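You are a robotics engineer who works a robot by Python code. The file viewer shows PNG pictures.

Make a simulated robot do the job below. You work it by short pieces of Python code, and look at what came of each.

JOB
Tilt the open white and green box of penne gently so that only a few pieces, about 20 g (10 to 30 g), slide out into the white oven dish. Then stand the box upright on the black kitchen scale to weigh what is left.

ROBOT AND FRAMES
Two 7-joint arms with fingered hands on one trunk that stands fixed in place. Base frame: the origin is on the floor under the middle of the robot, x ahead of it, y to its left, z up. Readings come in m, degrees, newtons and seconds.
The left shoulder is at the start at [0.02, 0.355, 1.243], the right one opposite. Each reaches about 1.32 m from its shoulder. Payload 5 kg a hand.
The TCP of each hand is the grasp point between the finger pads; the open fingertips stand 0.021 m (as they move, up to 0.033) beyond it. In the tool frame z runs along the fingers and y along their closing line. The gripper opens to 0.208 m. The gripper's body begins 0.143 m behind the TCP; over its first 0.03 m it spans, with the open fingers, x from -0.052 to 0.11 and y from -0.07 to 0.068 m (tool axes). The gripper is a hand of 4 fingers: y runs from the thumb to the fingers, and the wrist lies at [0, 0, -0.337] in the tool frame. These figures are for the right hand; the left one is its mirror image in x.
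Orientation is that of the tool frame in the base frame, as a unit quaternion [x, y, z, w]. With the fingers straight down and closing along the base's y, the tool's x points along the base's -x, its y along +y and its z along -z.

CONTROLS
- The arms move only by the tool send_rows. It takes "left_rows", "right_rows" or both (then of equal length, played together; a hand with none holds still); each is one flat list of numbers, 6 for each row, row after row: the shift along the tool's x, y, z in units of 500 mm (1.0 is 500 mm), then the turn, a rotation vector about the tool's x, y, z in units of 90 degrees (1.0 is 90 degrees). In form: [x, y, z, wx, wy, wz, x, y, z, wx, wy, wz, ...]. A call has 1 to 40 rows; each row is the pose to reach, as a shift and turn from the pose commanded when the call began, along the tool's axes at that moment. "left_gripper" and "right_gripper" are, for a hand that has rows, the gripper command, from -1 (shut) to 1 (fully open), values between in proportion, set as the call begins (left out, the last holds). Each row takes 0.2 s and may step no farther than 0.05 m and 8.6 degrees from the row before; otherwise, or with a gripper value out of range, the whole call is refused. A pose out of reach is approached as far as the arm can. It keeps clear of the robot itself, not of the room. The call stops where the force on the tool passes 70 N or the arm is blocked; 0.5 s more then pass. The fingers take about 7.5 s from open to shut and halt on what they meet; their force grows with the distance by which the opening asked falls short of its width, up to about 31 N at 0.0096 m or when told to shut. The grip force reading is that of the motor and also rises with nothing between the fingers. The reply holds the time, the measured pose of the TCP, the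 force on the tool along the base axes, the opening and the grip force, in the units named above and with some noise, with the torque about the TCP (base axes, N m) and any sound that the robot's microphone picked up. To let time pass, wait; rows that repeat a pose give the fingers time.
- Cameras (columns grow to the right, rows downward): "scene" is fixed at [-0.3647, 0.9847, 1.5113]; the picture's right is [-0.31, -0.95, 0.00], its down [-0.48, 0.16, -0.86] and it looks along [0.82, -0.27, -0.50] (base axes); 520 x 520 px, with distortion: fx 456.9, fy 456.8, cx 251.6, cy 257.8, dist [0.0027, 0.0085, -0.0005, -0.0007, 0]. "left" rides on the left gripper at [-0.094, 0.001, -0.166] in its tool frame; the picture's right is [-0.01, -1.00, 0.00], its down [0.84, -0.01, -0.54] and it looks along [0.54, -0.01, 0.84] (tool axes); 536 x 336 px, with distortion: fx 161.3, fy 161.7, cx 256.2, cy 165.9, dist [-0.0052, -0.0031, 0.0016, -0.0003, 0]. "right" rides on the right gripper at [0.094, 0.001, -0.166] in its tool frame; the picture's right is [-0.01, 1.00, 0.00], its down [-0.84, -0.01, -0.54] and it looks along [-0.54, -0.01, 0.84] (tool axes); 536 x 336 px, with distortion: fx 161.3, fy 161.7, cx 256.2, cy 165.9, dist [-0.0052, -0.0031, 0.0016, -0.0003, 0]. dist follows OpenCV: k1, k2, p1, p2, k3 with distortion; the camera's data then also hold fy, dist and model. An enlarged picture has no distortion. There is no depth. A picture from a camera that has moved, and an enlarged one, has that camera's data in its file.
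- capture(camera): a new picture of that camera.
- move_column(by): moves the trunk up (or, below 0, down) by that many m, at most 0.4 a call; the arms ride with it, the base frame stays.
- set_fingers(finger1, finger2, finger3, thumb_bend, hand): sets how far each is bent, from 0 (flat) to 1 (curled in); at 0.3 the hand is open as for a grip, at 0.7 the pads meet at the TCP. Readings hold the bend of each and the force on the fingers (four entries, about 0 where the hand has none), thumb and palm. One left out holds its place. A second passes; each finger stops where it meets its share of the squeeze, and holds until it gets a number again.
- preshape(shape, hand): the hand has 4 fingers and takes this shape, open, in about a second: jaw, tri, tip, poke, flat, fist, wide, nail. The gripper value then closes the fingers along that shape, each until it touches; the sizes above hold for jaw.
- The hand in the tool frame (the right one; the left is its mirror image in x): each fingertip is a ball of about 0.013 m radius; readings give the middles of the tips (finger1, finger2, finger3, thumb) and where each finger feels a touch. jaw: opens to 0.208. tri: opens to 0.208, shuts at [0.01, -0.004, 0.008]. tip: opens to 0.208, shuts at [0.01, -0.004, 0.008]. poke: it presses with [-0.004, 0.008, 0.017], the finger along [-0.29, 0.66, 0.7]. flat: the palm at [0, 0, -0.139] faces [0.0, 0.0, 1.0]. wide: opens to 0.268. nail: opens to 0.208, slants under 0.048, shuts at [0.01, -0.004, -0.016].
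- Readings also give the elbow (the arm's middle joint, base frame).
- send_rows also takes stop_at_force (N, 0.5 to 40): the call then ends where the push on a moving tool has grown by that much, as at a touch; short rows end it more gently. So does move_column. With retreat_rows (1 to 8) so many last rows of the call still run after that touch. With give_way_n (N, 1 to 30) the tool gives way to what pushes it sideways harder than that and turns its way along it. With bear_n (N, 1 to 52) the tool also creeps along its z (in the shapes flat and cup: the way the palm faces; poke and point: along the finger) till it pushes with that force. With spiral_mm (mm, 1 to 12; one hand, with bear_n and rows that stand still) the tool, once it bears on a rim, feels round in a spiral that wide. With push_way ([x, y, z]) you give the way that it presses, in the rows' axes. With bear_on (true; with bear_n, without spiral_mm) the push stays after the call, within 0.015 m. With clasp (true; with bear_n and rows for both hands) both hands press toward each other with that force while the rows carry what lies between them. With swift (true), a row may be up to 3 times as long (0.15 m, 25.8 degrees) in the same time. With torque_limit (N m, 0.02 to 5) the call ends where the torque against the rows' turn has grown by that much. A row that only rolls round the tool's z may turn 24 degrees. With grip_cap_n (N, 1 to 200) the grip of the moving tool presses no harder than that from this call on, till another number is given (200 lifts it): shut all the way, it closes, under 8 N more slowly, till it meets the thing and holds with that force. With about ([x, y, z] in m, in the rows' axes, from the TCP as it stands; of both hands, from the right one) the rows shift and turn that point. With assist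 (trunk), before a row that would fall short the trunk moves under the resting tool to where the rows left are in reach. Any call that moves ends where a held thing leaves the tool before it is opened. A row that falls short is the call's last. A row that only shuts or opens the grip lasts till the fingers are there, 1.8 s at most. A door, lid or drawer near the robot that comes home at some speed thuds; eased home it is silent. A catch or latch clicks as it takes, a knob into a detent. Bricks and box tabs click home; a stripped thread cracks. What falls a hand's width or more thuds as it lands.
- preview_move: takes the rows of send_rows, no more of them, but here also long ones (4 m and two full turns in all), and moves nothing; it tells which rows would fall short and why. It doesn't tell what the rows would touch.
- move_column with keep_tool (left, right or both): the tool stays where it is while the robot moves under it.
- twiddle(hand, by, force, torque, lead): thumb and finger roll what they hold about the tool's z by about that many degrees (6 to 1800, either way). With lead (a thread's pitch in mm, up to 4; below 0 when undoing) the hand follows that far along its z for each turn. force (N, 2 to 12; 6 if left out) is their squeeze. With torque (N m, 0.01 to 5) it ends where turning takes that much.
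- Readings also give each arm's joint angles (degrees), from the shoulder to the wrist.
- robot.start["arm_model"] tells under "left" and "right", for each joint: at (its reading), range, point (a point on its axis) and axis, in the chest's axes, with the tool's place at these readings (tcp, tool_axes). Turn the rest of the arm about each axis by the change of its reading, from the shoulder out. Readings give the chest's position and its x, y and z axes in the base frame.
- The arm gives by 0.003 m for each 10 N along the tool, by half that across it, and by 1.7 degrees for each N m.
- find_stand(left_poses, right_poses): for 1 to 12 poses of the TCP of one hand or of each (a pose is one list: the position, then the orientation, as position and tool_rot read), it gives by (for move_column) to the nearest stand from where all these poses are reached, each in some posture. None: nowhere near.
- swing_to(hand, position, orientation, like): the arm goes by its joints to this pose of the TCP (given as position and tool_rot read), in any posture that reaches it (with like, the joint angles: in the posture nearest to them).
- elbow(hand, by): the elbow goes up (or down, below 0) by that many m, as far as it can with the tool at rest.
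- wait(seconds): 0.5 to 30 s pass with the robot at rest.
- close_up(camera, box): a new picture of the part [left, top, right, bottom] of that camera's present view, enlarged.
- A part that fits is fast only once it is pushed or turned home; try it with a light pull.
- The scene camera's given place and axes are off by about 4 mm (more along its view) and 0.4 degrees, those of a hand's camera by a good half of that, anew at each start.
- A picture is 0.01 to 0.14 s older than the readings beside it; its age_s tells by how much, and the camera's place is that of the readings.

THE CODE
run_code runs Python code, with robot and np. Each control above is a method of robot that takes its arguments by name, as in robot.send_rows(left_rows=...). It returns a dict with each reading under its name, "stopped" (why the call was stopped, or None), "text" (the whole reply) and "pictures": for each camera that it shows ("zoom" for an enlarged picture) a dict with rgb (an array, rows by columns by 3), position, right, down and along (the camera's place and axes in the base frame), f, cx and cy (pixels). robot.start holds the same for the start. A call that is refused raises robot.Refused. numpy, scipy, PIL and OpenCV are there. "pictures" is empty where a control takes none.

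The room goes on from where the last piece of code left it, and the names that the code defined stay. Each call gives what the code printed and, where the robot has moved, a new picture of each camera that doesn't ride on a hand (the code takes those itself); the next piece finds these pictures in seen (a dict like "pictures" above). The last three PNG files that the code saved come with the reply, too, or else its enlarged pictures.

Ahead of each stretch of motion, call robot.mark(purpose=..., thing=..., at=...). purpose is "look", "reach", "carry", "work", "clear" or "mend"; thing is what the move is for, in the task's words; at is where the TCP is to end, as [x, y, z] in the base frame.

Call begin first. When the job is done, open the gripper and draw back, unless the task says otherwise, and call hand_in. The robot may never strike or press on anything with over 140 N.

Request:
begin()

```text
The code runs in /workdir/runs/start0.
time: 0.0
left_position: [0.3098, 0.862, 1.1869]
left_tool_rot: [0.0, 1.0, 0.0, 0.0]
left_ft_force: [0.2, 0.9, 0.2]
left_moment: [0.0, 0.01, -0.01]
left_finger_gap: 0.2079
left_finger_force: 0.0
left_shape: jaw
left_bend: [0.3, 0.3, 0.3, 0.3]
left_finger forces: [0.1, 0.0, 0.0, 0.0, 0.0, 0.1]
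left_fingertips: [[-0.0293, 0.1165, 0.0077], [0.0293, 0.1167, 0.0079], [0.0292, -0.1168, 0.007], [-0.0295, -0.116, 0.0085]]
left_joint angles: [116.9, 3.1, 76.4, 106.3, -119.2, -92.9, -23.5]
left_elbow: [0.4665, 0.4185, 1.4816]
right_position: [0.3998, 0.2435, 1.2346]
right_tool_rot: [-0.482, 0.876, 0.0, 0.0]
right_ft_force: [0.0, 0.5, -0.1]
right_moment: [-0.01, -0.01, 0.0]
right_finger_gap: 0.2078
right_finger_force: 0.0
right_shape: jaw
right_bend: [0.3, 0.3, 0.3, 0.3]
right_finger forces: [0.0, 0.0, 0.0, 0.1, 0.0, 0.1]
right_fingertips: [[0.0286, 0.1151, 0.0092], [-0.029, 0.116, 0.0098], [-0.029, -0.1165, 0.0087], [0.0286, -0.117, 0.0079]]
right_joint angles: [111.5, -13.6, -70.5, 83.4, -70.1, 105.6, 135.8]
right_elbow: [0.4678, -0.2032, 1.4327]
trunk travel left (down, up): [-0.621, 0.0]
chest position: [0.0001, 0.0008, 1.2445]
chest axes: [[1.0, 0.0, 0.0008], [0.0, 1.0, 0.0], [-0.0008, 0.0, 1.0]]
at 0 s; pictures: scene
```

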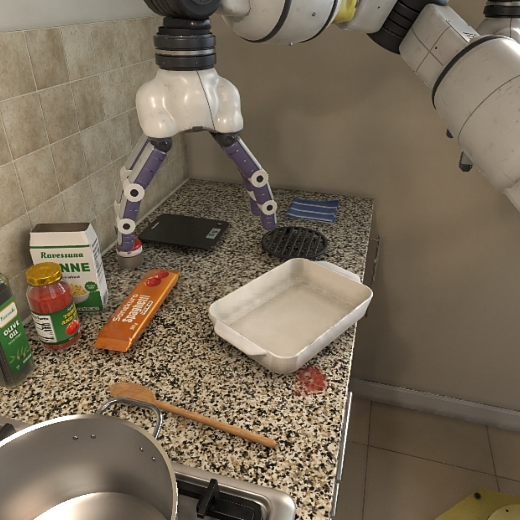

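```python
import numpy as np, cv2
from PIL import Image
print(robot.start.keys())
print(robot.start['arm_model'])
def save(p,name,scale=1):
    im=Image.fromarray(p['rgb'])
    if scale!=1: im=im.resize((int(im.width*scale),int(im.height*scale)),Image.LANCZOS)
    im.save(name)
s0=robot.capture(camera='scene')['pictures']['scene']
l0=robot.capture(camera='left')['pictures']['left']
r0=robot.capture(camera='right')['pictures']['right']
for p in (s0,l0,r0): print({k:v for k,v in p.items() if k!='rgb'})
save(s0,'s0.png',2);save(l0,'l0.png',2);save(r0,'r0.png',2)
```

```text
dict_keys(['stopped', 'text', 'time', 'left_position', 'left_tool_rot', 'left_ft_force', 'left_moment', 'left_finger_gap', 'left_finger_force', 'left_shape', 'left_bend', 'left_finger forces', 'left_fingertips', 'left_joint angles', 'left_elbow', 'right_position', 'right_tool_rot', 'right_ft_force', 'right_moment', 'right_finger_gap', 'right_finger_force', 'right_shape', 'right_bend', 'right_finger forces', 'right_fingertips', 'right_joint angles', 'right_elbow', 'trunk travel left (down, up)', 'chest position', 'chest axes', 'pictures', 'arm_model'])
{'left': {'at': [116.94, 3.11, 76.38, 106.34, -119.19, -92.91, -23.49], 'range': [[-66.0, 170.0], [-23.0, 147.0], [-147.0, 147.0], [2.0, 144.0], [-164.0, 164.0], [-115.0, 115.0], [-172.0, 172.0]], 'point': [[0.02, 0.2686, 0.0], [0.02, 0.3553, 0.0], [0.1561, 0.3636, 0.0692], [0.4679, 0.419, 0.2375], [0.4382, 0.569, 0.2633], [0.3109, 0.862, 0.2797], [0.3108, 0.862, 0.2247]], 'axis': [[0.0, -1.0, 0.0], [-0.4531, 0.0, 0.8915], [-0.8901, -0.0542, -0.4524], [-0.429, -0.2351, 0.8722], [0.3979, -0.916, -0.0512], [0.9172, 0.3985, -0.0007], [0.0008, -0.0001, 1.0]], 'slides': [False, False, False, False, False, False, False], 'tcp': [0.3106, 0.862, -0.0575], 'tool_axes':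 [[-1.0, 0.0001, 0.0008], [0.0001, 1.0, 0.0001], [-0.0008, 0.0001, -1.0]]}, 'right': {'at': [111.48, -13.6, -70.51, 83.42, -70.1, 105.56, 135.77], 'range': [[-66.0, 170.0], [-23.0, 147.0], [-147.0, 147.0], [2.0, 144.0], [-164.0, 164.0], [-115.0, 115.0], [-172.0, 172.0]], 'point': [[0.02, -0.2686, 0.0], [0.02, -0.3553, 0.0], [0.1583, -0.3194, 0.0544], [0.4687, -0.2014, 0.1899], [0.47, -0.0556, 0.2425], [0.3988, 0.2442, 0.3284], [0.3988, 0.2442, 0.2734]], 'axis': [[0.0, -1.0, 0.0], [0.3661, 0.0, -0.9306], [0.9045, 0.2351, 0.3559], [-0.2722, -0.3243, 0.906], [-0.2225, 0.9372, 0.2686], [-0.9729, -0.2312, 0.0007], [-0.0007, 0.0002, -1.0]], 'slides': [False, False, False, False, False, False, False], 'tcp': [0.3986, 0.2442, -0.0088], 'tool_axes': [[-0.5359, -0.8443, 0.0002], [-0.8443, 0.5359, 0.0007], [-0.0007, 0.0002, -1.0]]}}
{'position': array([-0.3647,  0.9847,  1.5113]), 'right': array([-0.3072, -0.9516,  0.    ]), 'down': array([-0.4803,  0.1551, -0.8633]), 'along': array([ 0.8215, -0.2652, -0.5047]), 'f': 456.9, 'cx': 251.6, 'cy': 257.8, 'fy': 456.8, 'dist': array([ 0.0027,  0.0085, -0.0005, -0.0007,  0.    ]), 'model': 'radial', 'age_s': 0.092}
{'position': array([0.4061, 0.8648, 1.3535]), 'right': array([ 1.420e-02, -9.999e-01, -3.000e-04]), 'down': array([-0.8425, -0.0121,  0.5386]), 'along': array([-0.5386, -0.0074, -0.8425]), 'f': 161.3, 'cx': 256.2, 'cy': 165.9, 'fy': 161.7, 'dist': array([-0.0052, -0.0031,  0.0016, -0.0003,  0.    ]), 'model': 'radial', 'age_s': 0.04}
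{'position': array([0.3475, 0.1652, 1.4026]), 'right': array([-0.8363,  0.5484,  0.0016]), 'down': array([0.4625, 0.7038, 0.5393]), 'along': array([ 0.2946,  0.4517, -0.8421]), 'f': 161.3, 'cx': 256.2, 'cy': 165.9, 'fy': 161.7, 'dist': array([-0.0052, -0.0031,  0.0016, -0.0003,  0.    ]), 'model': 'radial', 'age_s': 0.019}
at 0 s; pictures: s0.png, l0.png, r0.png
```

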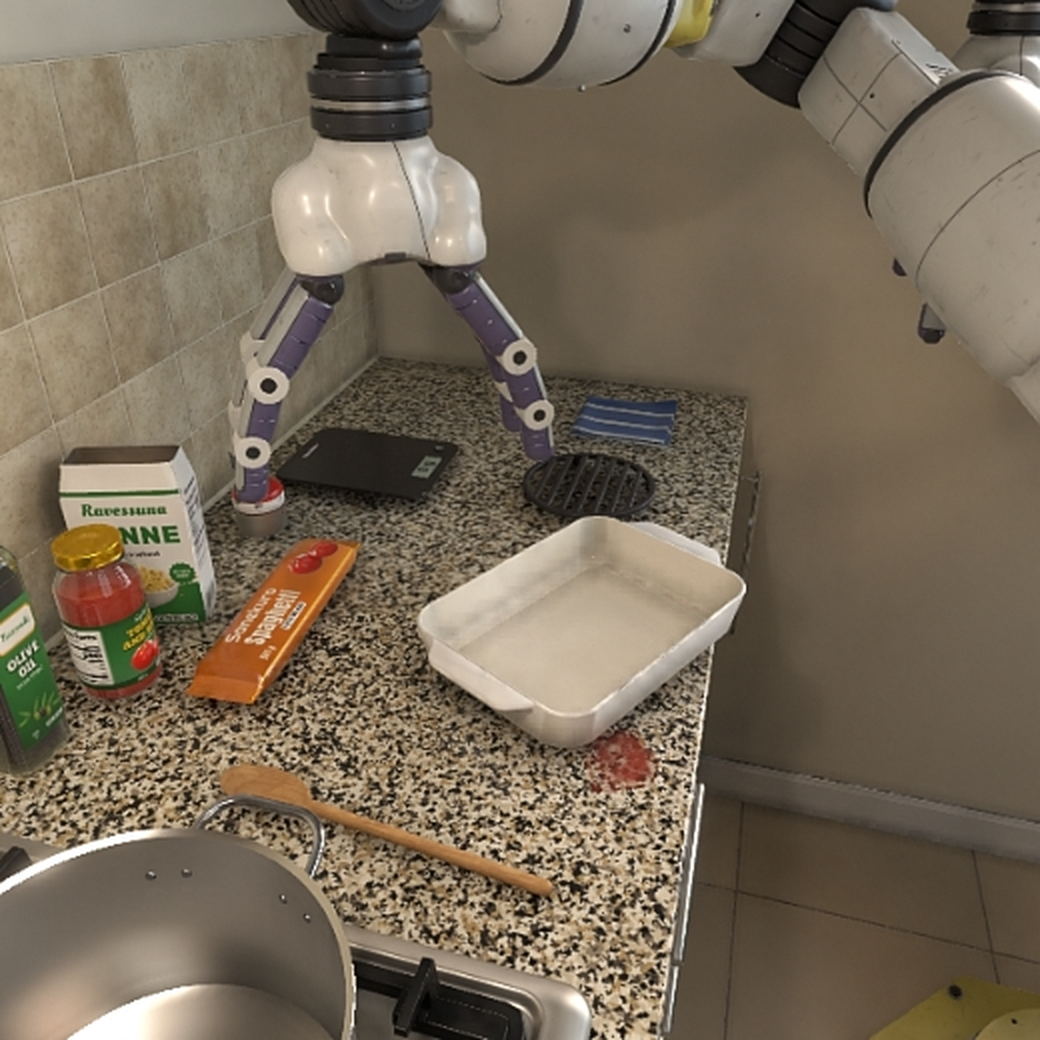

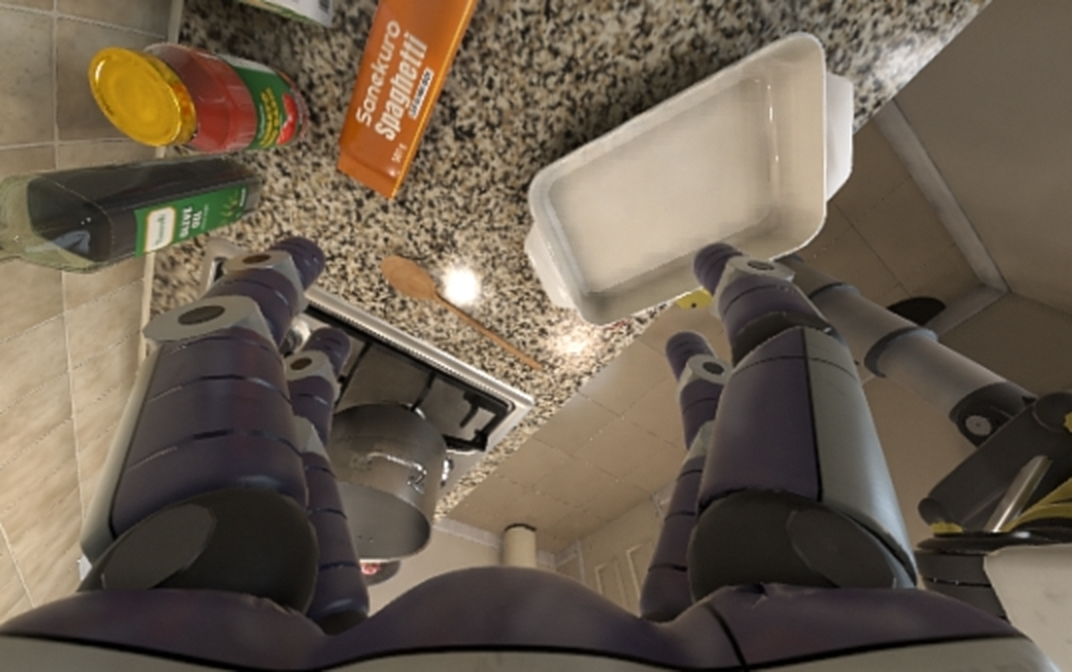

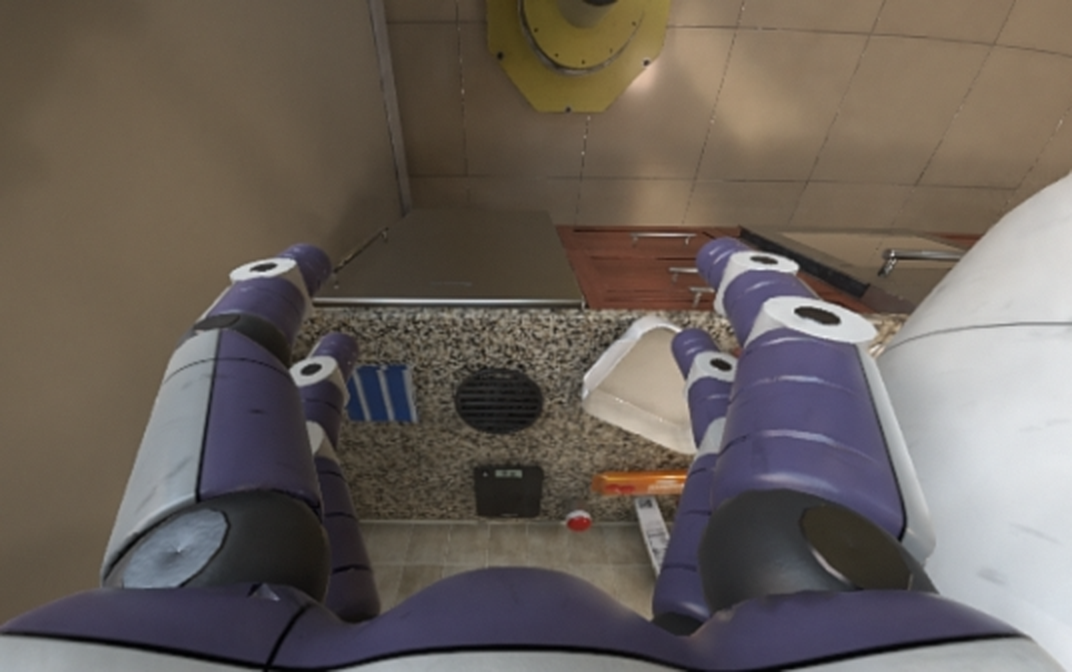

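```python
from scipy.spatial.transform import Rotation as Rot
def ray(p,u,v):
    K=np.array([[p['f'],0,p['cx']],[0,p.get('fy',p['f']),p['cy']],[0,0,1.]])
    d=np.array(p.get('dist',np.zeros(5)),float)
    x,y=cv2.undistortPoints(np.array([[[u,v]]],float),K,d)[0,0]
    r=x*np.array(p['right'])+y*np.array(p['down'])+np.array(p['along'])
    return np.array(p['position']),r/np.linalg.norm(r)
def onz(p,u,v,z):
    o,r=ray(p,u,v); return o+r*(z-o[2])/r[2]
def tri(*obs):
    A=np.zeros((3,3));b=np.zeros(3);rs=[]
    for p,u,v in obs:
        o,r=ray(p,u,v);M=np.eye(3)-np.outer(r,r);A+=M;b+=M@o;rs.append((o,r))
    X=np.linalg.solve(A,b)
    return X,[float(np.linalg.norm(np.cross(X-o,r))) for o,r in rs]
def proj(p,X):
    X=np.atleast_2d(np.array(X,float))-np.array(p['position'])
    c=np.stack([X@np.array(p['right']),X@np.array(p['down']),X@np.array(p['along'])],1)
    K=np.array([[p['f'],0,p['cx']],[0,p.get('fy',p['f']),p['cy']],[0,0,1.]])
    d=np.array(p.get('dist',np.zeros(5)),float)
    return cv2.projectPoints(c,np.zeros(3),np.zeros(3),K,d)[0][:,0]
np.set_printoptions(precision=4,suppress=True)
zb=robot.close_up(camera='scene',box=[10,205,140,335])['pictures']['zoom']
zs=robot.close_up(camera='scene',box=[110,170,240,300])['pictures']['zoom']
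zd=robot.close_up(camera='scene',box=[195,220,385,410])['pictures']['zoom']
print({k:(v if k!='rgb' else v.shape) for k,v in zb.items()})
save(zb,'zb.png');save(zs,'zs.png');save(zd,'zd.png')
```

```text
{'position': array([-0.3647,  0.9847,  1.5113]), 'right': array([-0.3072, -0.9516,  0.    ]), 'down': array([-0.4803,  0.1551, -0.8633]), 'along': array([ 0.8215, -0.2652, -0.5047]), 'f': 1828.0, 'cx': 965.1, 'cy': 211.0, 'age_s': 0.092, 'rgb': (520, 520, 3)}
at 0 s; pictures: zb.png, zs.png, zd.png
```

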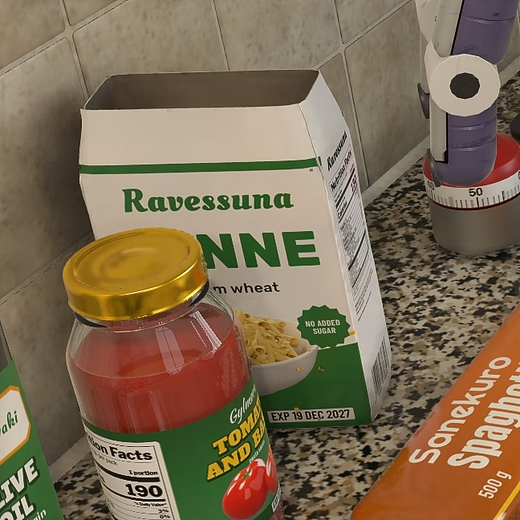

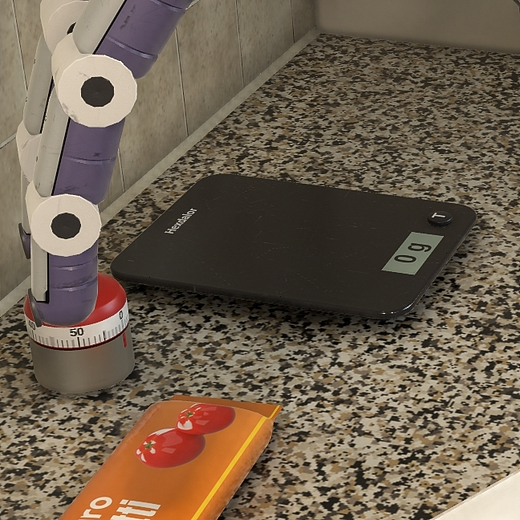

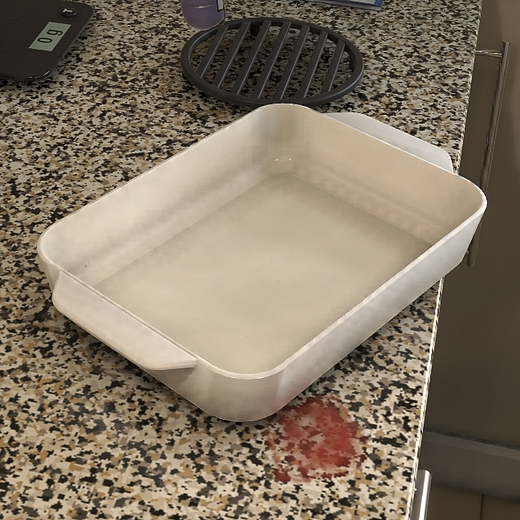

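```python
zl=robot.close_up(camera='left',box=[30,0,270,150])['pictures']['zoom']
zr=robot.close_up(camera='right',box=[220,200,370,294])['pictures']['zoom']
zld=robot.close_up(camera='left',box=[180,0,460,200])['pictures']['zoom']
for p in (zl,zr,zld): print({k:(v if k!='rgb' else v.shape) for k,v in p.items()})
save(zl,'zl.png',2);save(zr,'zr.png',2);save(zld,'zld.png',2)
```

```text
{'position': array([0.4061, 0.8648, 1.3535]), 'right': array([ 0.0142, -0.9999, -0.0003]), 'down': array([-0.8425, -0.0121,  0.5386]), 'along': array([-0.5386, -0.0074, -0.8425]), 'f': 333.7, 'cx': 501.1, 'cy': 364.6, 'age_s': 0.04, 'rgb': (332, 536, 3)}
{'position': array([0.3475, 0.1652, 1.4026]), 'right': array([-0.8363,  0.5484,  0.0016]), 'down': array([0.4625, 0.7038, 0.5393]), 'along': array([ 0.2946,  0.4517, -0.8421]), 'f': 566.2, 'cx': 130.1, 'cy': -119.3, 'age_s': 0.019, 'rgb': (332, 536, 3)}
{'position': array([0.4061, 0.8648, 1.3535]), 'right': array([ 0.0142, -0.9999, -0.0003]), 'down': array([-0.8425, -0.0121,  0.5386]), 'along': array([-0.5386, -0.0074, -0.8425]), 'f': 256.8, 'cx': 159.3, 'cy': 277.3, 'age_s': 0.04, 'rgb': (332, 536, 3)}
at 0 s; pictures: zl.png, zr.png, zld.png
```

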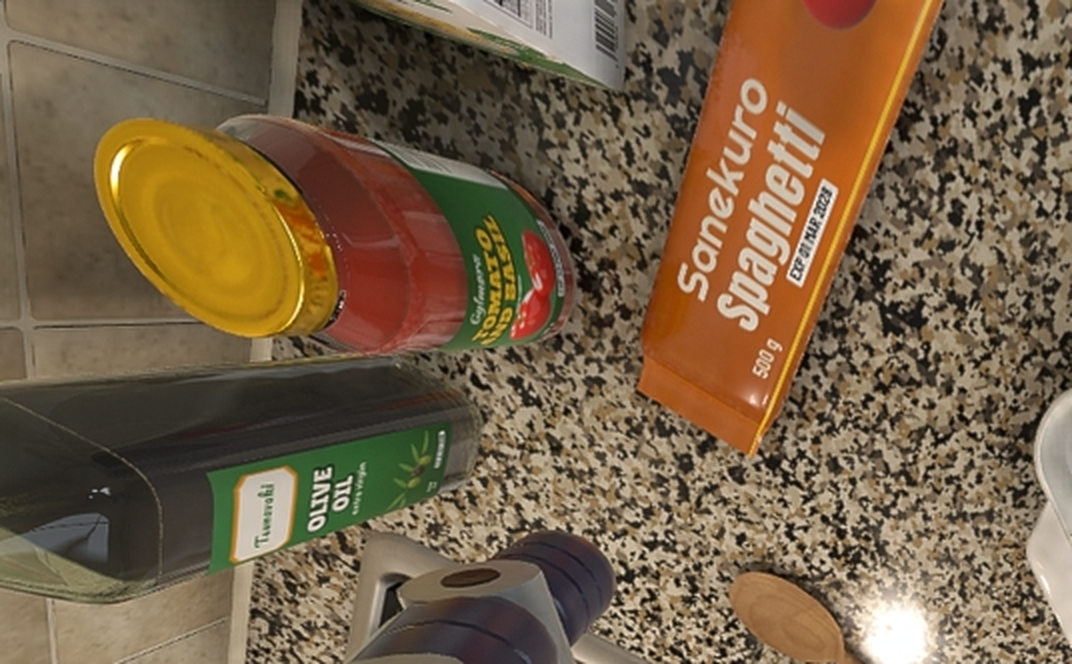

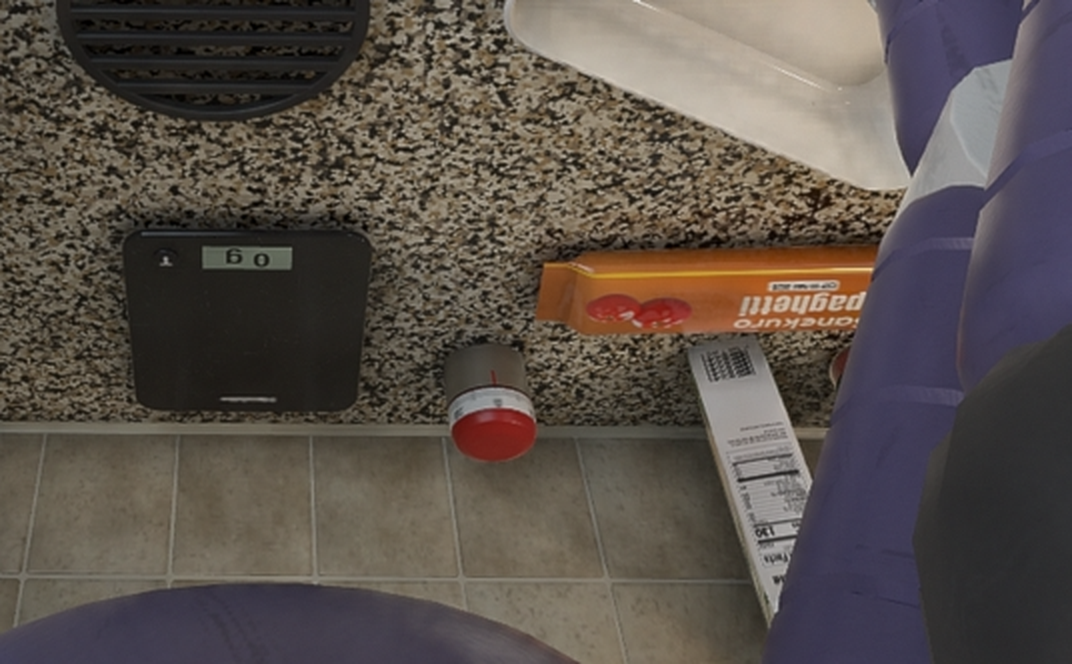

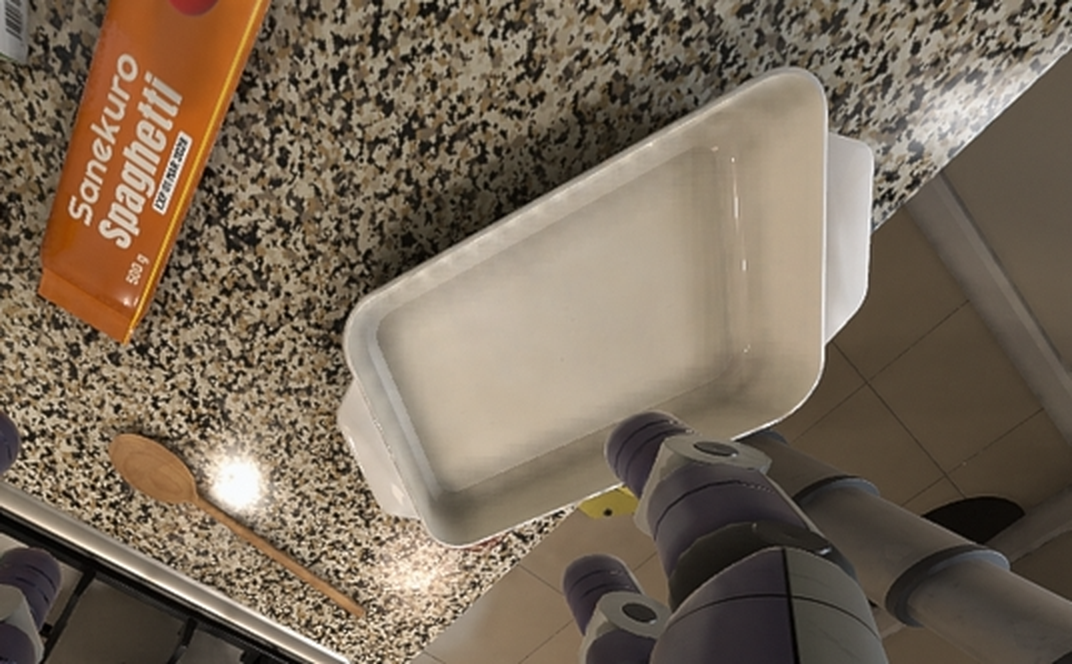

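```python
print('box FR bottom',tri((zb,372,424),(zl,618/2,90/2),(zr,755/2,337/2)))
print('box FR bottom',tri((zb,372,424),(zl,618/2,90/2)))
print('box BR bottom',tri((zb,391,378),(zr,687/2,348/2)))
print('spag corner',tri((s0,252/2,703/2),(zl,751/2,455/2)))
print('spag corner2',tri((s0,188/2,693/2),(zl,639/2,390/2)))
print('spag far',tri((zs,282,405),(zr,543/2,263/2)))
print('spoon end',tri((s0,551/2,889/2),(zld,363/2,613/2)))
print('scale button',tri((zs,439,217),(zr,166/2,260/2)))
print('scale disp corners',tri((zs,412,232),(zr,202/2,269/2)),tri((zs,443,237),(zr,202/2,246/2)),tri((zs,414,275),(zr,292/2,247/2)),tri((zs,382,270),(zr,292/2,270/2)))
print('scale logo',tri((zs,180,221),(zr,247/2,399/2)))
print('jar lid',tri((zb,133,261),(zl,200/2,228/2)))
```

```text
box FR bottom (array([0.486 , 1.0477, 0.9217]), [0.005234197826270267, 0.0029368442163907383, 0.0032733948561248028])
box FR bottom (array([0.4889, 1.0482, 0.916 ]), [0.0031730346426219265, 0.0031730346426222964])
box BR bottom (array([0.5314, 1.0353, 0.9192]), [0.005397995503346272, 0.00539799550334635])
spag corner (array([0.3267, 1.0112, 0.9288]), [0.0027790122229891276, 0.002779012222989346])
spag corner2 (array([0.3605, 1.068 , 0.9287]), [0.003155002222607654, 0.0031550022226079304])
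spag far (array([0.5715, 0.8623, 0.9335]), [0.002407433345227882, 0.0024074333452279544])
spoon end (array([0.055 , 0.8116, 0.9204]), [0.0003689401762992021, 0.00036894017629940775])
scale button (array([0.78  , 0.7114, 0.9386]), [0.002477651079577803, 0.0024776510795779315])
scale disp corners (array([0.7666, 0.7346, 0.937 ]), [0.0028056050307269107, 0.0028056050307271683]) (array([0.7534, 0.7154, 0.9359]), [0.0023544962518283244, 0.0023544962518277646]) (array([0.703 , 0.7486, 0.9366]), [0.0023642819970309983, 0.00236428199703083]) (array([0.7152, 0.768 , 0.9379]), [0.002838993101348806, 0.002838993101349024])
scale logo (array([0.8317, 0.8876, 0.9379]), [0.002406654680946295, 0.002406654680946137])
jar lid (array([0.4224, 1.1296, 1.0752]), [0.002954787508542021, 0.002954787508541946])
at 0 s; pictures: none, as the robot has not moved
```

```python
def ortho(p,z,x0=-0.1,x1=1.1,y0=0.3,y1=1.4,res=0.0012):
    xs=np.arange(x1,x0,-res); ys=np.arange(y1,y0,-res)
    X,Y=np.meshgrid(xs,ys,indexing='ij')
    P=np.stack([X.ravel(),Y.ravel(),np.full(X.size,z)],1)-np.array(p['position'])
    c=np.stack([P@np.array(p['right']),P@np.array(p['down']),P@np.array(p['along'])],1)
    x=c[:,0]/c[:,2];y=c[:,1]/c[:,2];r2=x*x+y*y
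    k1,k2,p1,p2,k3=p.get('dist',np.zeros(5))
    f=1+k1*r2+k2*r2**2
    xd=x*f+2*p1*x*y+p2*(r2+2*x*x);yd=y*f+p1*(r2+2*y*y)+2*p2*x*y
    u=(p['f']*xd+p['cx']);v=(p.get('fy',p['f'])*yd+p['cy'])
    u[(c[:,2]<0.01)|(r2>6)]=-10
    return cv2.remap(p['rgb'],u.reshape(X.shape).astype('f4'),v.reshape(X.shape).astype('f4'),cv2.INTER_LINEAR)
def grid(im,x0=-0.1,x1=1.1,y0=0.3,y1=1.4,res=0.0012,step=0.1):
    im=im.copy()
    for x in np.arange(np.ceil(x0/step)*step,x1,step):
        r=int((x1-x)/res);cv2.line(im,(0,r),(im.shape[1],r),(0,255,255),1);cv2.putText(im,'%.2f'%x,(0,r-2),0,0.45,(255,255,0),1)
    for y in np.arange(np.ceil(y0/step)*step,y1,step):
        c=int((y1-y)/res);cv2.line(im,(c,0),(c,im.shape[0]),(0,255,255),1);cv2.putText(im,'%.2f'%y,(c+2,12),0,0.45,(255,255,0),1)
    return im
for n,p in (('os',s0),('ol',l0),('or',r0)):
    Image.fromarray(grid(ortho(p,0.918))).save(n+'.png')
```

```text
at 0 s; pictures: os.png, ol.png, or.png
```

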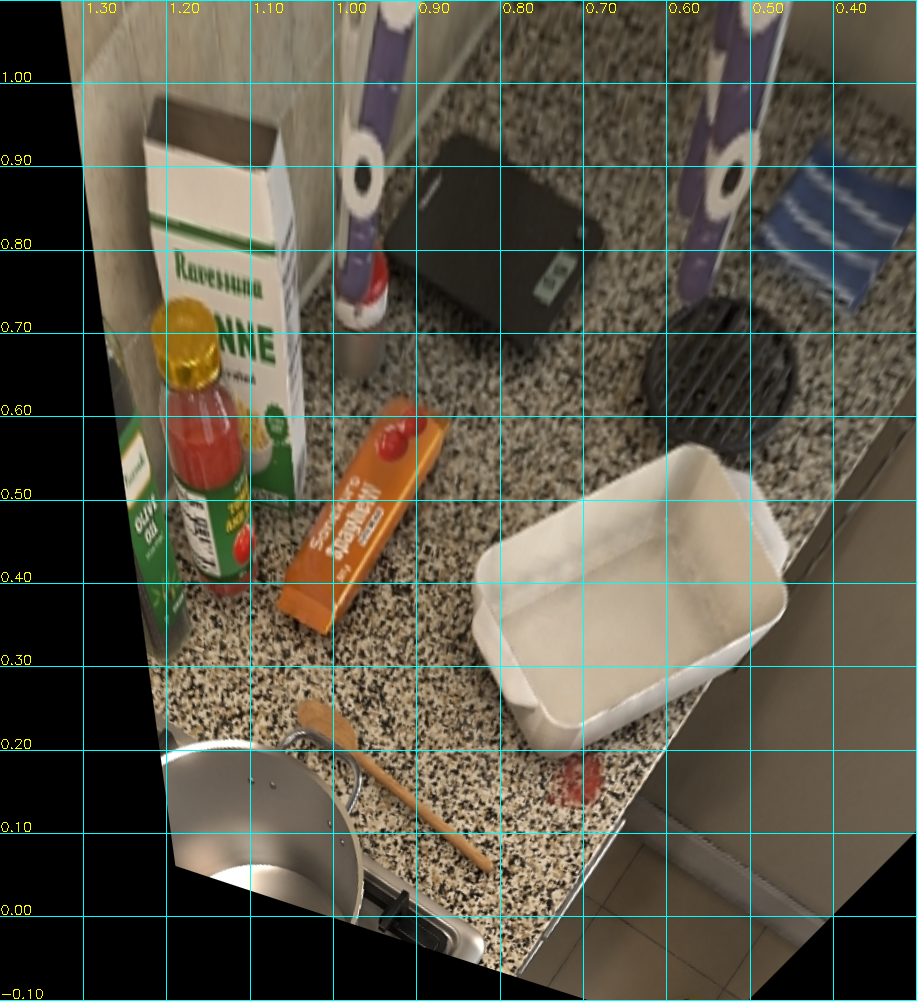

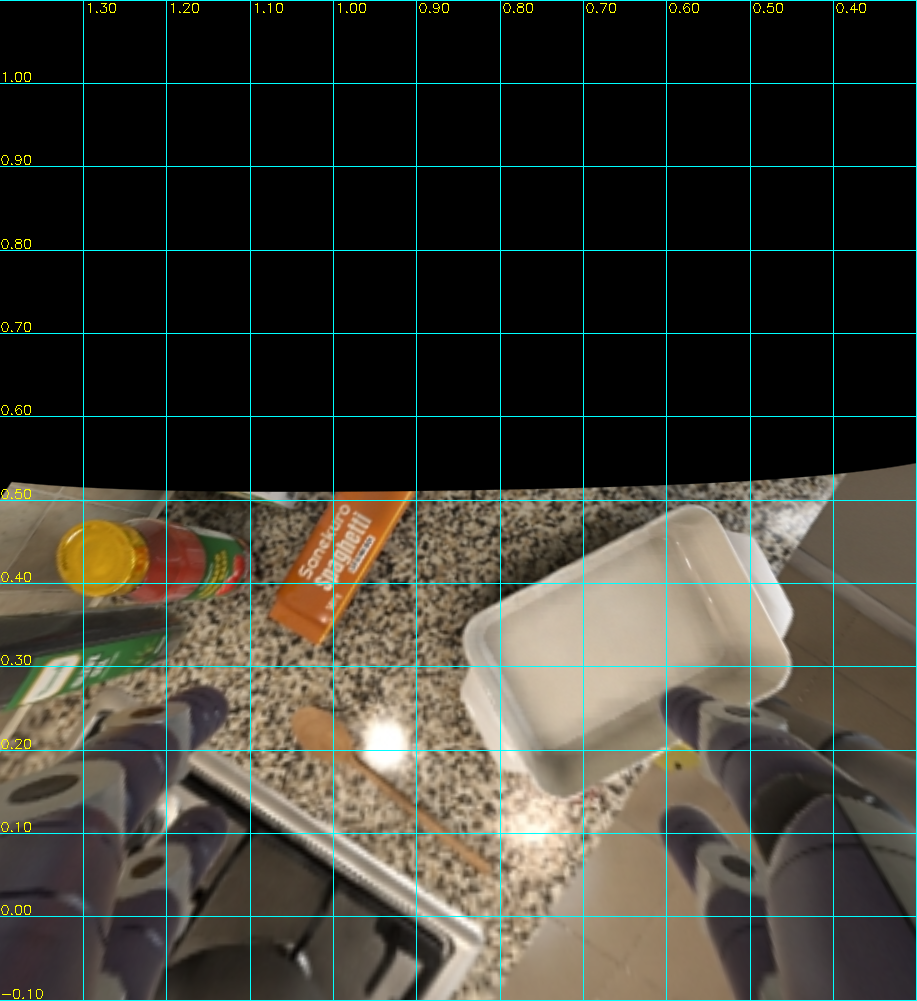

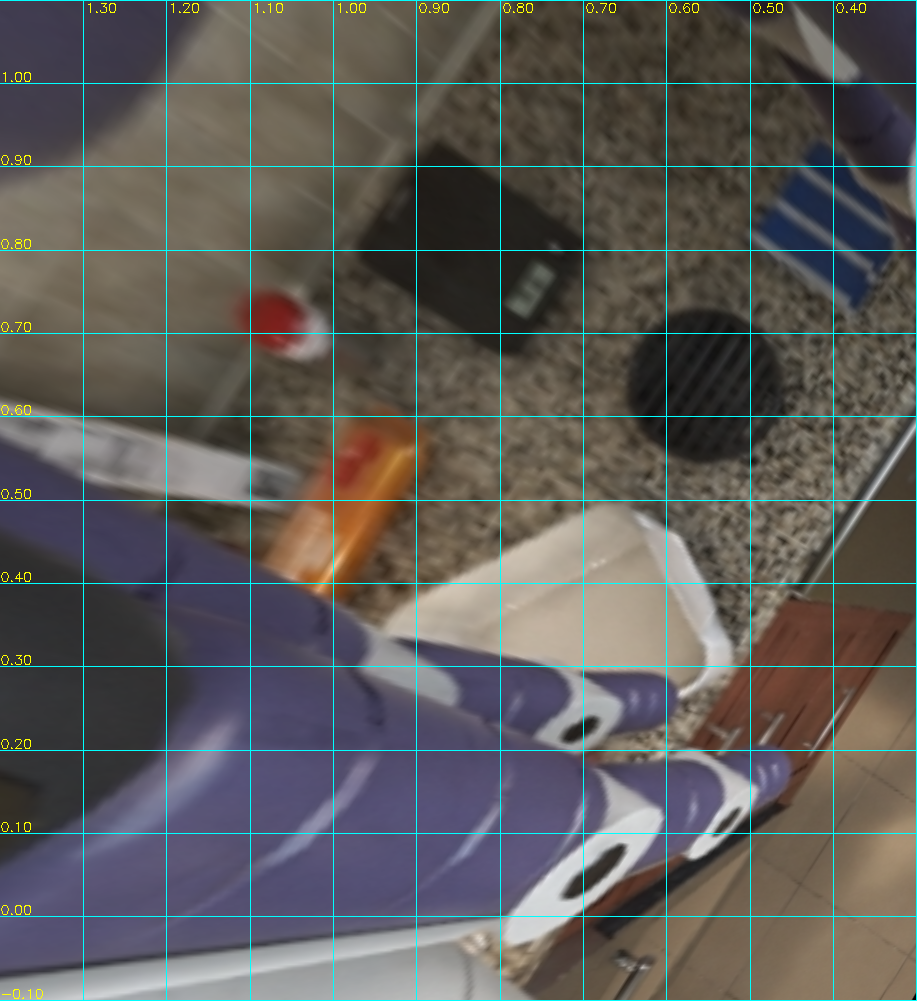

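```python
def zoom_at(cam,base,X,half):
    u,v=proj(base,X)[0]
    H,W=base['rgb'].shape[:2]
    hw=half*W/H
    b=[max(0,u-hw),max(0,v-half),min(W,u+hw),min(H,v+half)]
    return robot.close_up(camera=cam,box=[int(t) for t in b])['pictures']['zoom']
def patch(p,c,z,h,res=0.0006):
    g=ortho(p,z,c[0]-h,c[0]+h,c[1]-h,c[1]+h,res)
    return cv2.GaussianBlur(cv2.cvtColor(g,cv2.COLOR_RGB2GRAY).astype('f4'),(0,0),1.5)
def match(pa,pb,c,z=0.918,h=0.025,m=0.025,res=0.0006):
    A=patch(pa,c,z,h,res);B=patch(pb,c,z,h+m,res)
    r=cv2.matchTemplate(B,A,cv2.TM_CCOEFF_NORMED)
    _,mx,_,loc=cv2.minMaxLoc(r)
    d=np.array([m-loc[1]*res,m-loc[0]*res])
    return d,mx
pts_sl=[(0.10,0.76),(0.17,0.83),(0.28,0.92),(0.40,0.90),(0.29,1.09),(0.03,0.78),(0.46,0.86),(0.30,1.00)]
pts_sr=[(0.55,0.80),(0.62,0.72),(0.62,0.82),(0.78,0.62),(0.95,0.70),(0.50,0.86),(0.66,0.38),(0.57,0.40),(0.72,0.89),(0.90,0.62)]
obs=[]
for cam,base,pts in (('left',l0,pts_sl),('right',r0,pts_sr)):
    for c in pts:
        X=[c[0],c[1],0.918]
        try:
            pa=zoom_at('scene',s0,X,45);pb=zoom_at(cam,base,X,30)
        except Exception as e:
            print(c,e);continue
        d,mx=match(pa,pb,c)
        print(cam,c,d,round(mx,2))
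        if mx>0.5: obs.append(('scene',np.array(X),cam,np.array([c[0]+d[0],c[1]+d[1],0.918])))
for c in [(0.47,0.85),(0.47,0.76),(0.42,0.87)]:
    X=[c[0],c[1],0.918]
    pa=zoom_at('left',l0,X,30);pb=zoom_at('right',r0,X,30)
    d,mx=match(pa,pb,c);print('lr',c,d,mx)
    if mx>0.5: obs.append(('left',np.array(X),'right',np.array([c[0]+d[0],c[1]+d[1],0.918])))
Image.fromarray(np.zeros((8,8,3),'u1')).save('n.png')
```

```text
left (0.1, 0.76) [ 0.0058 -0.0002] 0.68
left (0.17, 0.83) [0.0058 0.001 ] 0.94
left (0.28, 0.92) [0.0064 0.0022] 0.97
left (0.4, 0.9) [0.0064 0.0022] 0.99
left (0.29, 1.09) [0.0058 0.0034] 0.99
left (0.03, 0.78) [0.0058 0.0004] 0.97
left (0.46, 0.86) [0.007  0.0022] 0.99
left (0.3, 1.0) [0.0058 0.0028] 0.99
right (0.55, 0.8) [0.0052 0.0046] 0.98
right (0.62, 0.72) [0.0064 0.0022] 0.99
right (0.62, 0.82) [0.0058 0.0052] 0.98
right (0.78, 0.62) [0.0064 0.0004] 0.98
right (0.95, 0.7) [0.0064 0.0034] 0.98
right (0.5, 0.86) [0.0046 0.0058] 0.97
right (0.66, 0.38) [ 0.0064 -0.0038] 0.98
right (0.57, 0.4) [ 0.0064 -0.0038] 0.98
right (0.72, 0.89) [0.0058 0.007 ] 0.97
right (0.9, 0.62) [0.0064 0.0016] 0.98
lr (0.47, 0.85) [-0.0026  0.0034] 0.9737197756767273
lr (0.47, 0.76) [0.0082 0.025 ] 0.21275845170021057
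lr (0.42, 0.87) [-0.0026  0.004 ] 0.4678336977958679
at 0 s; pictures: n.png
```

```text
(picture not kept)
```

```python
from scipy.optimize import least_squares
base={'scene':s0,'left':l0,'right':r0};names=['scene','left','right']
def corr(p,e):
    Rm=np.stack([p['right'],p['down'],p['along']],1)
    q=dict(p);q['position']=p['position']+Rm@e[:3]
    R2=Rm@Rot.from_rotvec(e[3:]).as_matrix()
    q['right'],q['down'],q['along']=R2.T
    return q
pix=[(a,proj(base[a],Xa)[0],b,proj(base[b],Xb)[0]) for a,Xa,b,Xb in obs]
def res(x):
    cams={n:corr(base[n],x[6*i:6*i+6]) for i,n in enumerate(names)}
    r=[]
    for a,ua,b,ub in pix:
        r+=list((onz(cams[a],*ua,x[18])-onz(cams[b],*ub,x[18]))[:2]/0.0005)
    for i,k in enumerate([1,.55,.55]):
        r+=list(x[6*i:6*i+3]/(np.array([.0025,.0025,.004])*k))+list(x[6*i+3:6*i+6]/(np.radians(.25)*k))
    return np.array(r)
sol=least_squares(res,np.r_[np.zeros(18),0.918],x_scale=0.003)
print(sol.x,sol.cost,np.sqrt(np.diag(np.linalg.inv(sol.jac.T@sol.jac)))[-1])
E={n:sol.x[6*i:6*i+6] for i,n in enumerate(names)};ZC=sol.x[18]
S=lambda p:corr(p,E['scene']);L=lambda p:corr(p,E['left']);Rr=lambda p:corr(p,E['right'])
print('box FR bottom',tri((S(zb),372,424),(L(zl),618/2,90/2),(Rr(zr),755/2,337/2)))
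print('box BR bottom',tri((S(zb),391,378),(Rr(zr),687/2,348/2)))
print('scale button',tri((S(zs),439,217),(Rr(zr),166/2,260/2)))
print('scale logo',tri((S(zs),180,221),(Rr(zr),247/2,399/2)))
zb2=robot.close_up(camera='scene',box=[20,215,122,317])['pictures']['zoom']
zr2=robot.close_up(camera='right',box=[290,240,380,296])['pictures']['zoom']
zl2=robot.close_up(camera='left',box=[100,0,190,56])['pictures']['zoom']
save(zb2,'zb2.png',2);save(zr2,'zr2.png',2);save(zl2,'zl2.png',2)
```

```text
[-0.0015 -0.0042 -0.0068 -0.0037  0.0002 -0.0037  0.0007  0.0001  0.0022
 -0.0006  0.0004 -0.     -0.0002 -0.0001  0.0024  0.0045 -0.0043 -0.0021
  0.9134] 13.062723583326294 0.0017000371418648237
box FR bottom (array([0.488 , 1.0496, 0.9149]), [0.001370320005844749, 0.0007153423502414281, 0.0007606586970476458])
box BR bottom (array([0.5357, 1.038 , 0.9119]), [0.002522214740012112, 0.002522214740011893])
scale button (array([0.7844, 0.7116, 0.9339]), [0.0003347381339596563, 0.00033473813395971366])
scale logo (array([0.8371, 0.8895, 0.9318]), [5.457826239826091e-05, 5.4578262398243235e-05])
at 0 s; pictures: zb2.png, zr2.png, zl2.png
```

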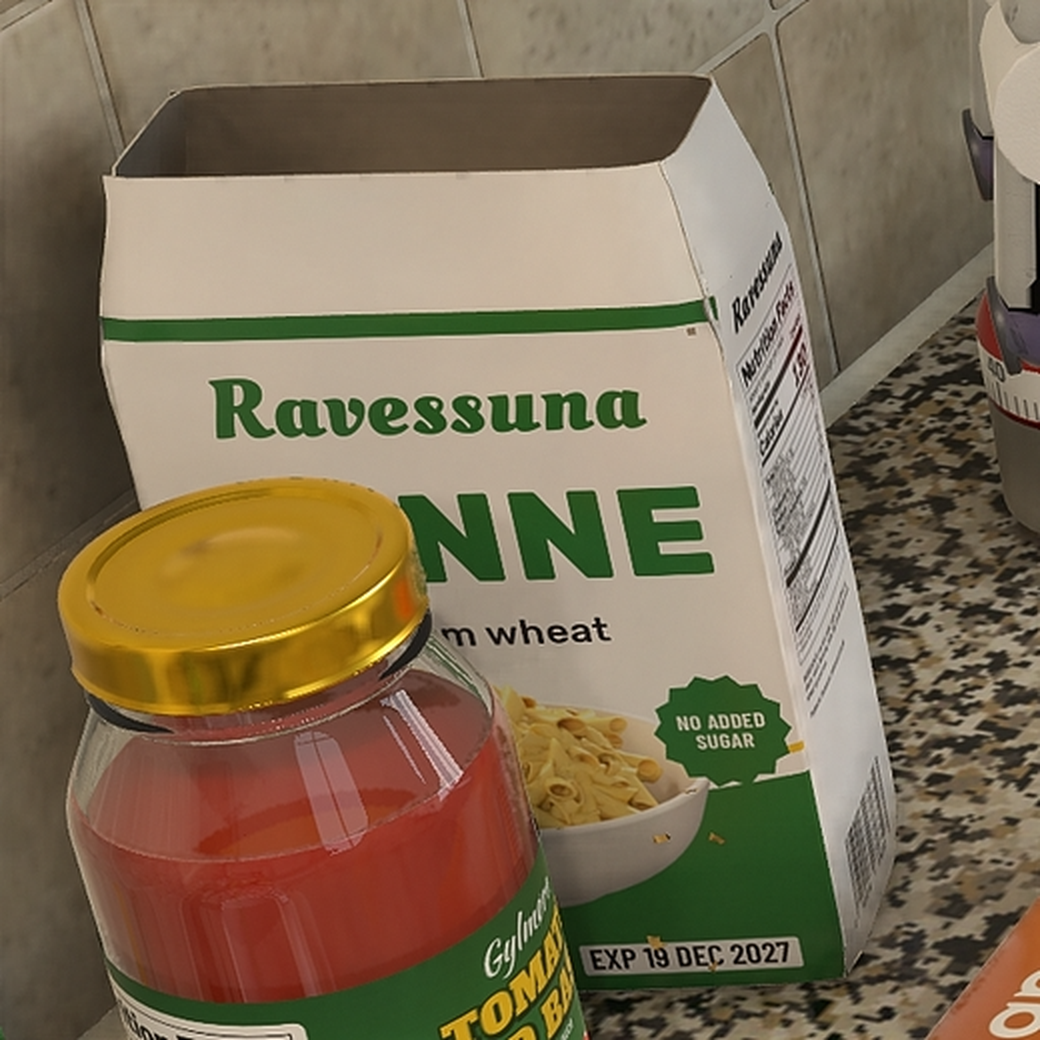

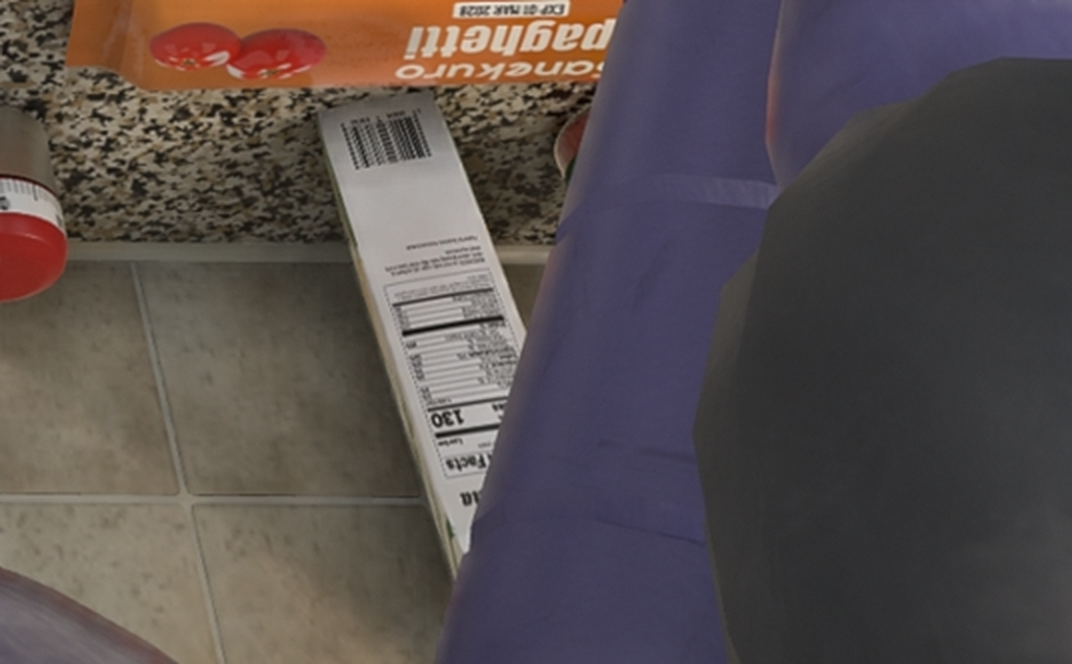

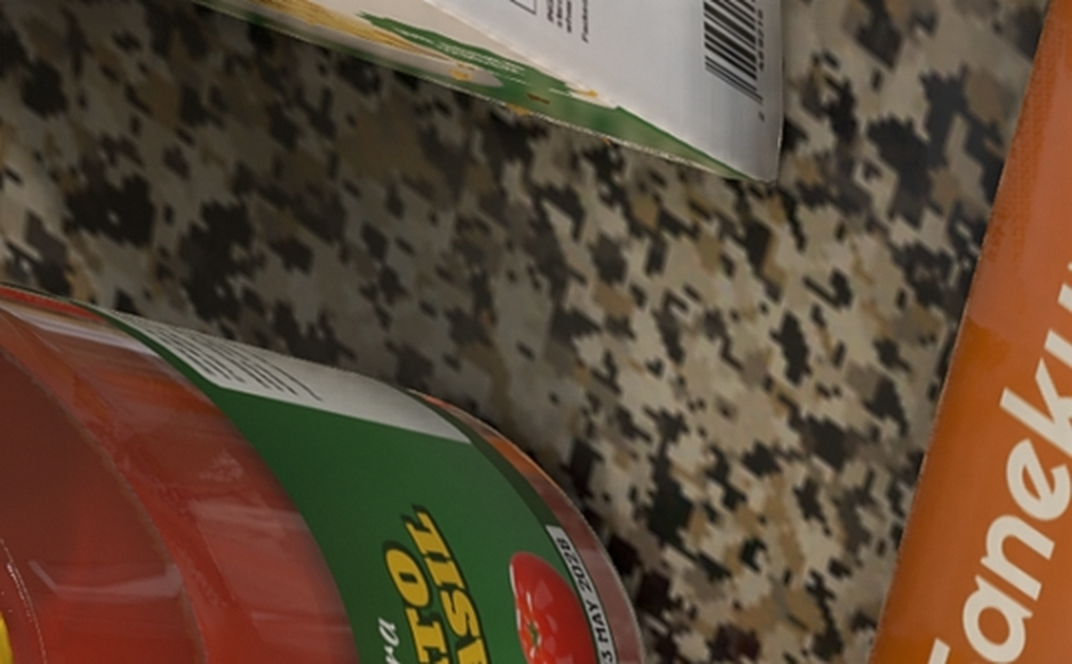

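```python
def boxpts(x):
    cx,cy,yaw,w,d,h1,h2,w2,d2=x
    a=np.array([np.cos(yaw),np.sin(yaw),0]) # along width, toward the wall
    n=np.array([np.sin(yaw),-np.cos(yaw),0]) # toward back (+x)
    c=np.array([cx,cy,ZC]);up=np.array([0,0,1.])
    P={}
    for lev,(ww,dd,hh) in dict(b=(w,d,0),s=(w,d,h1),t=(w2,d2,h2)).items():
        for nm,(sa,sn) in dict(FL=(1,-1),FR=(-1,-1),BR=(-1,1),BL=(1,1)).items():
            P[lev+nm]=c+a*sa*ww/2+n*sn*dd/2+up*hh
    return P
O=[(S(zb2),'tFL',104,177),(S(zb2),'tFR',662,165),(S(zb2),'tBR',711,73),(S(zb2),'tBL',175,88),(S(zb2),'sFL',102,345),(S(zb2),'sFR',718,327),(S(zb2),'sBR',785,225),(S(zb2),'bFR',845,982),(S(zb2),'bBR',897,865),
(Rr(zr2),'bFR',432,90),(Rr(zr2),'bBR',318,110),(L(zl2),'bFR',777,183)]
def rb(x):
    P=boxpts(x);r=[]
    for p,k,u,v in O:
        o,d=ray(p,u/2-.25,v/2-.25);r+=list(np.cross(P[k]-o,d))
    for p,k1,k2,u,v in [(L(zl2),'bFR','bFL',200,3),(Rr(zr2),'bBR','sBR',450,512),(Rr(zr2),'bFR','sFR',525,335),(L(zl2),'bFR','sFR',437,0)]:
        o,d=ray(p,u/2,v/2);e=P[k2]-P[k1];n=np.cross(d,e);r.append((P[k1]-o)@n/np.linalg.norm(n))
    return np.array(r)*1000
sb=least_squares(rb,[0.52,1.1,1.35,0.13,0.05,0.18,0.21,0.11,0.04]);BX=sb.x
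print(BX,np.degrees(BX[2]),np.round(sb.fun,1))
for k,v in boxpts(BX).items():print(k,v)
print('jar lid',tri((S(zb),133,261),(L(zl),200/2,228/2)))
print('jar base',onz(L(zl),577/2,280/2,ZC))
print('wall base',[onz(Rr(zr),u/2,v/2,ZC) for u,v in [(10,422),(640,426)]],[onz(L(zl),u/2,v/2,ZC) for u,v in [(302,10),(246,650)]])
print('scale corners',[onz(Rr(zr),u/2,v/2,0.933) for u,v in [(121,231),(374,231),(358,410),(134,410)]])
print('timer',tri((S(zs),78,295),(Rr(zr),494/2,435/2)))
# dish rim height
print('handle corners',tri((S(zd),196,360),(L(zld),418/2,515/2)),tri((S(zd),60,273),(L(zld),355/2,378/2)))
a=ortho(S(zd),0.975,0.1,0.6,0.45,0.95,0.0006);b=ortho(L(zld),0.975,0.1,0.6,0.45,0.95,0.0006)
Image.fromarray(grid((a//2+b//2),0.1,0.6,0.45,0.95,0.0006,0.05)).save('dish.png')
```

```text
[0.5253 1.0991 1.3218 0.117  0.0489 0.1584 0.1931 0.1048 0.0394] 75.73264687426907 [-0.1 -0.2 -0.2 -0.1  0.2 -0.3 -0.1 -0.2 -0.2 -0.2  0.2 -0.3  0.3 -0.9
  0.3  0.  -1.1 -0.1 -0.7  2.  -1.3  0.5 -0.2  0.6  0.2  3.6  0.5  0.8
 -0.1  0.   0.4 -0.9 -1.4  0.4 -0.8 -0.2  1.4 -0.8  0.1  0. ]
bFL [0.5161 1.1618 0.9134]
bFR [0.4872 1.0484 0.9134]
bBR [0.5346 1.0364 0.9134]
bBL [0.5634 1.1498 0.9134]
sFL [0.5161 1.1618 1.0718]
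sFR [0.4872 1.0484 1.0718]
sBR [0.5346 1.0364 1.0718]
sBL [0.5634 1.1498 1.0718]
tFL [0.5192 1.1547 1.1065]
tFR [0.4933 1.0532 1.1065]
tBR [0.5315 1.0435 1.1065]
tBL [0.5573 1.145  1.1065]
jar lid (array([0.4217, 1.1318, 1.0737]), [0.00037892435312290466, 0.0003789243531228509])
jar base [0.4116 1.0959 0.9134]
wall base [array([1.0362, 0.842 , 0.9134]), array([0.6114, 1.1244, 0.9134])] [array([0.5137, 1.1888, 0.9134]), array([0.1845, 1.409 , 0.9134])]
scale corners [array([0.7921, 0.6711, 0.933 ]), array([0.6514, 0.7626, 0.933 ]), array([0.7728, 0.9468, 0.933 ]), array([0.9172, 0.8533, 0.933 ])]
timer (array([0.6752, 0.9699, 0.9689]), [0.0003287388795922056, 0.0003287388795918424])
handle corners (array([0.2009, 0.7763, 0.9698]), [0.001122431902595744, 0.0011224319025956665]) (array([0.3128, 0.8366, 0.9709]), [0.0001674256839518051, 0.00016742568395146574])
at 0 s; pictures: dish.png
```

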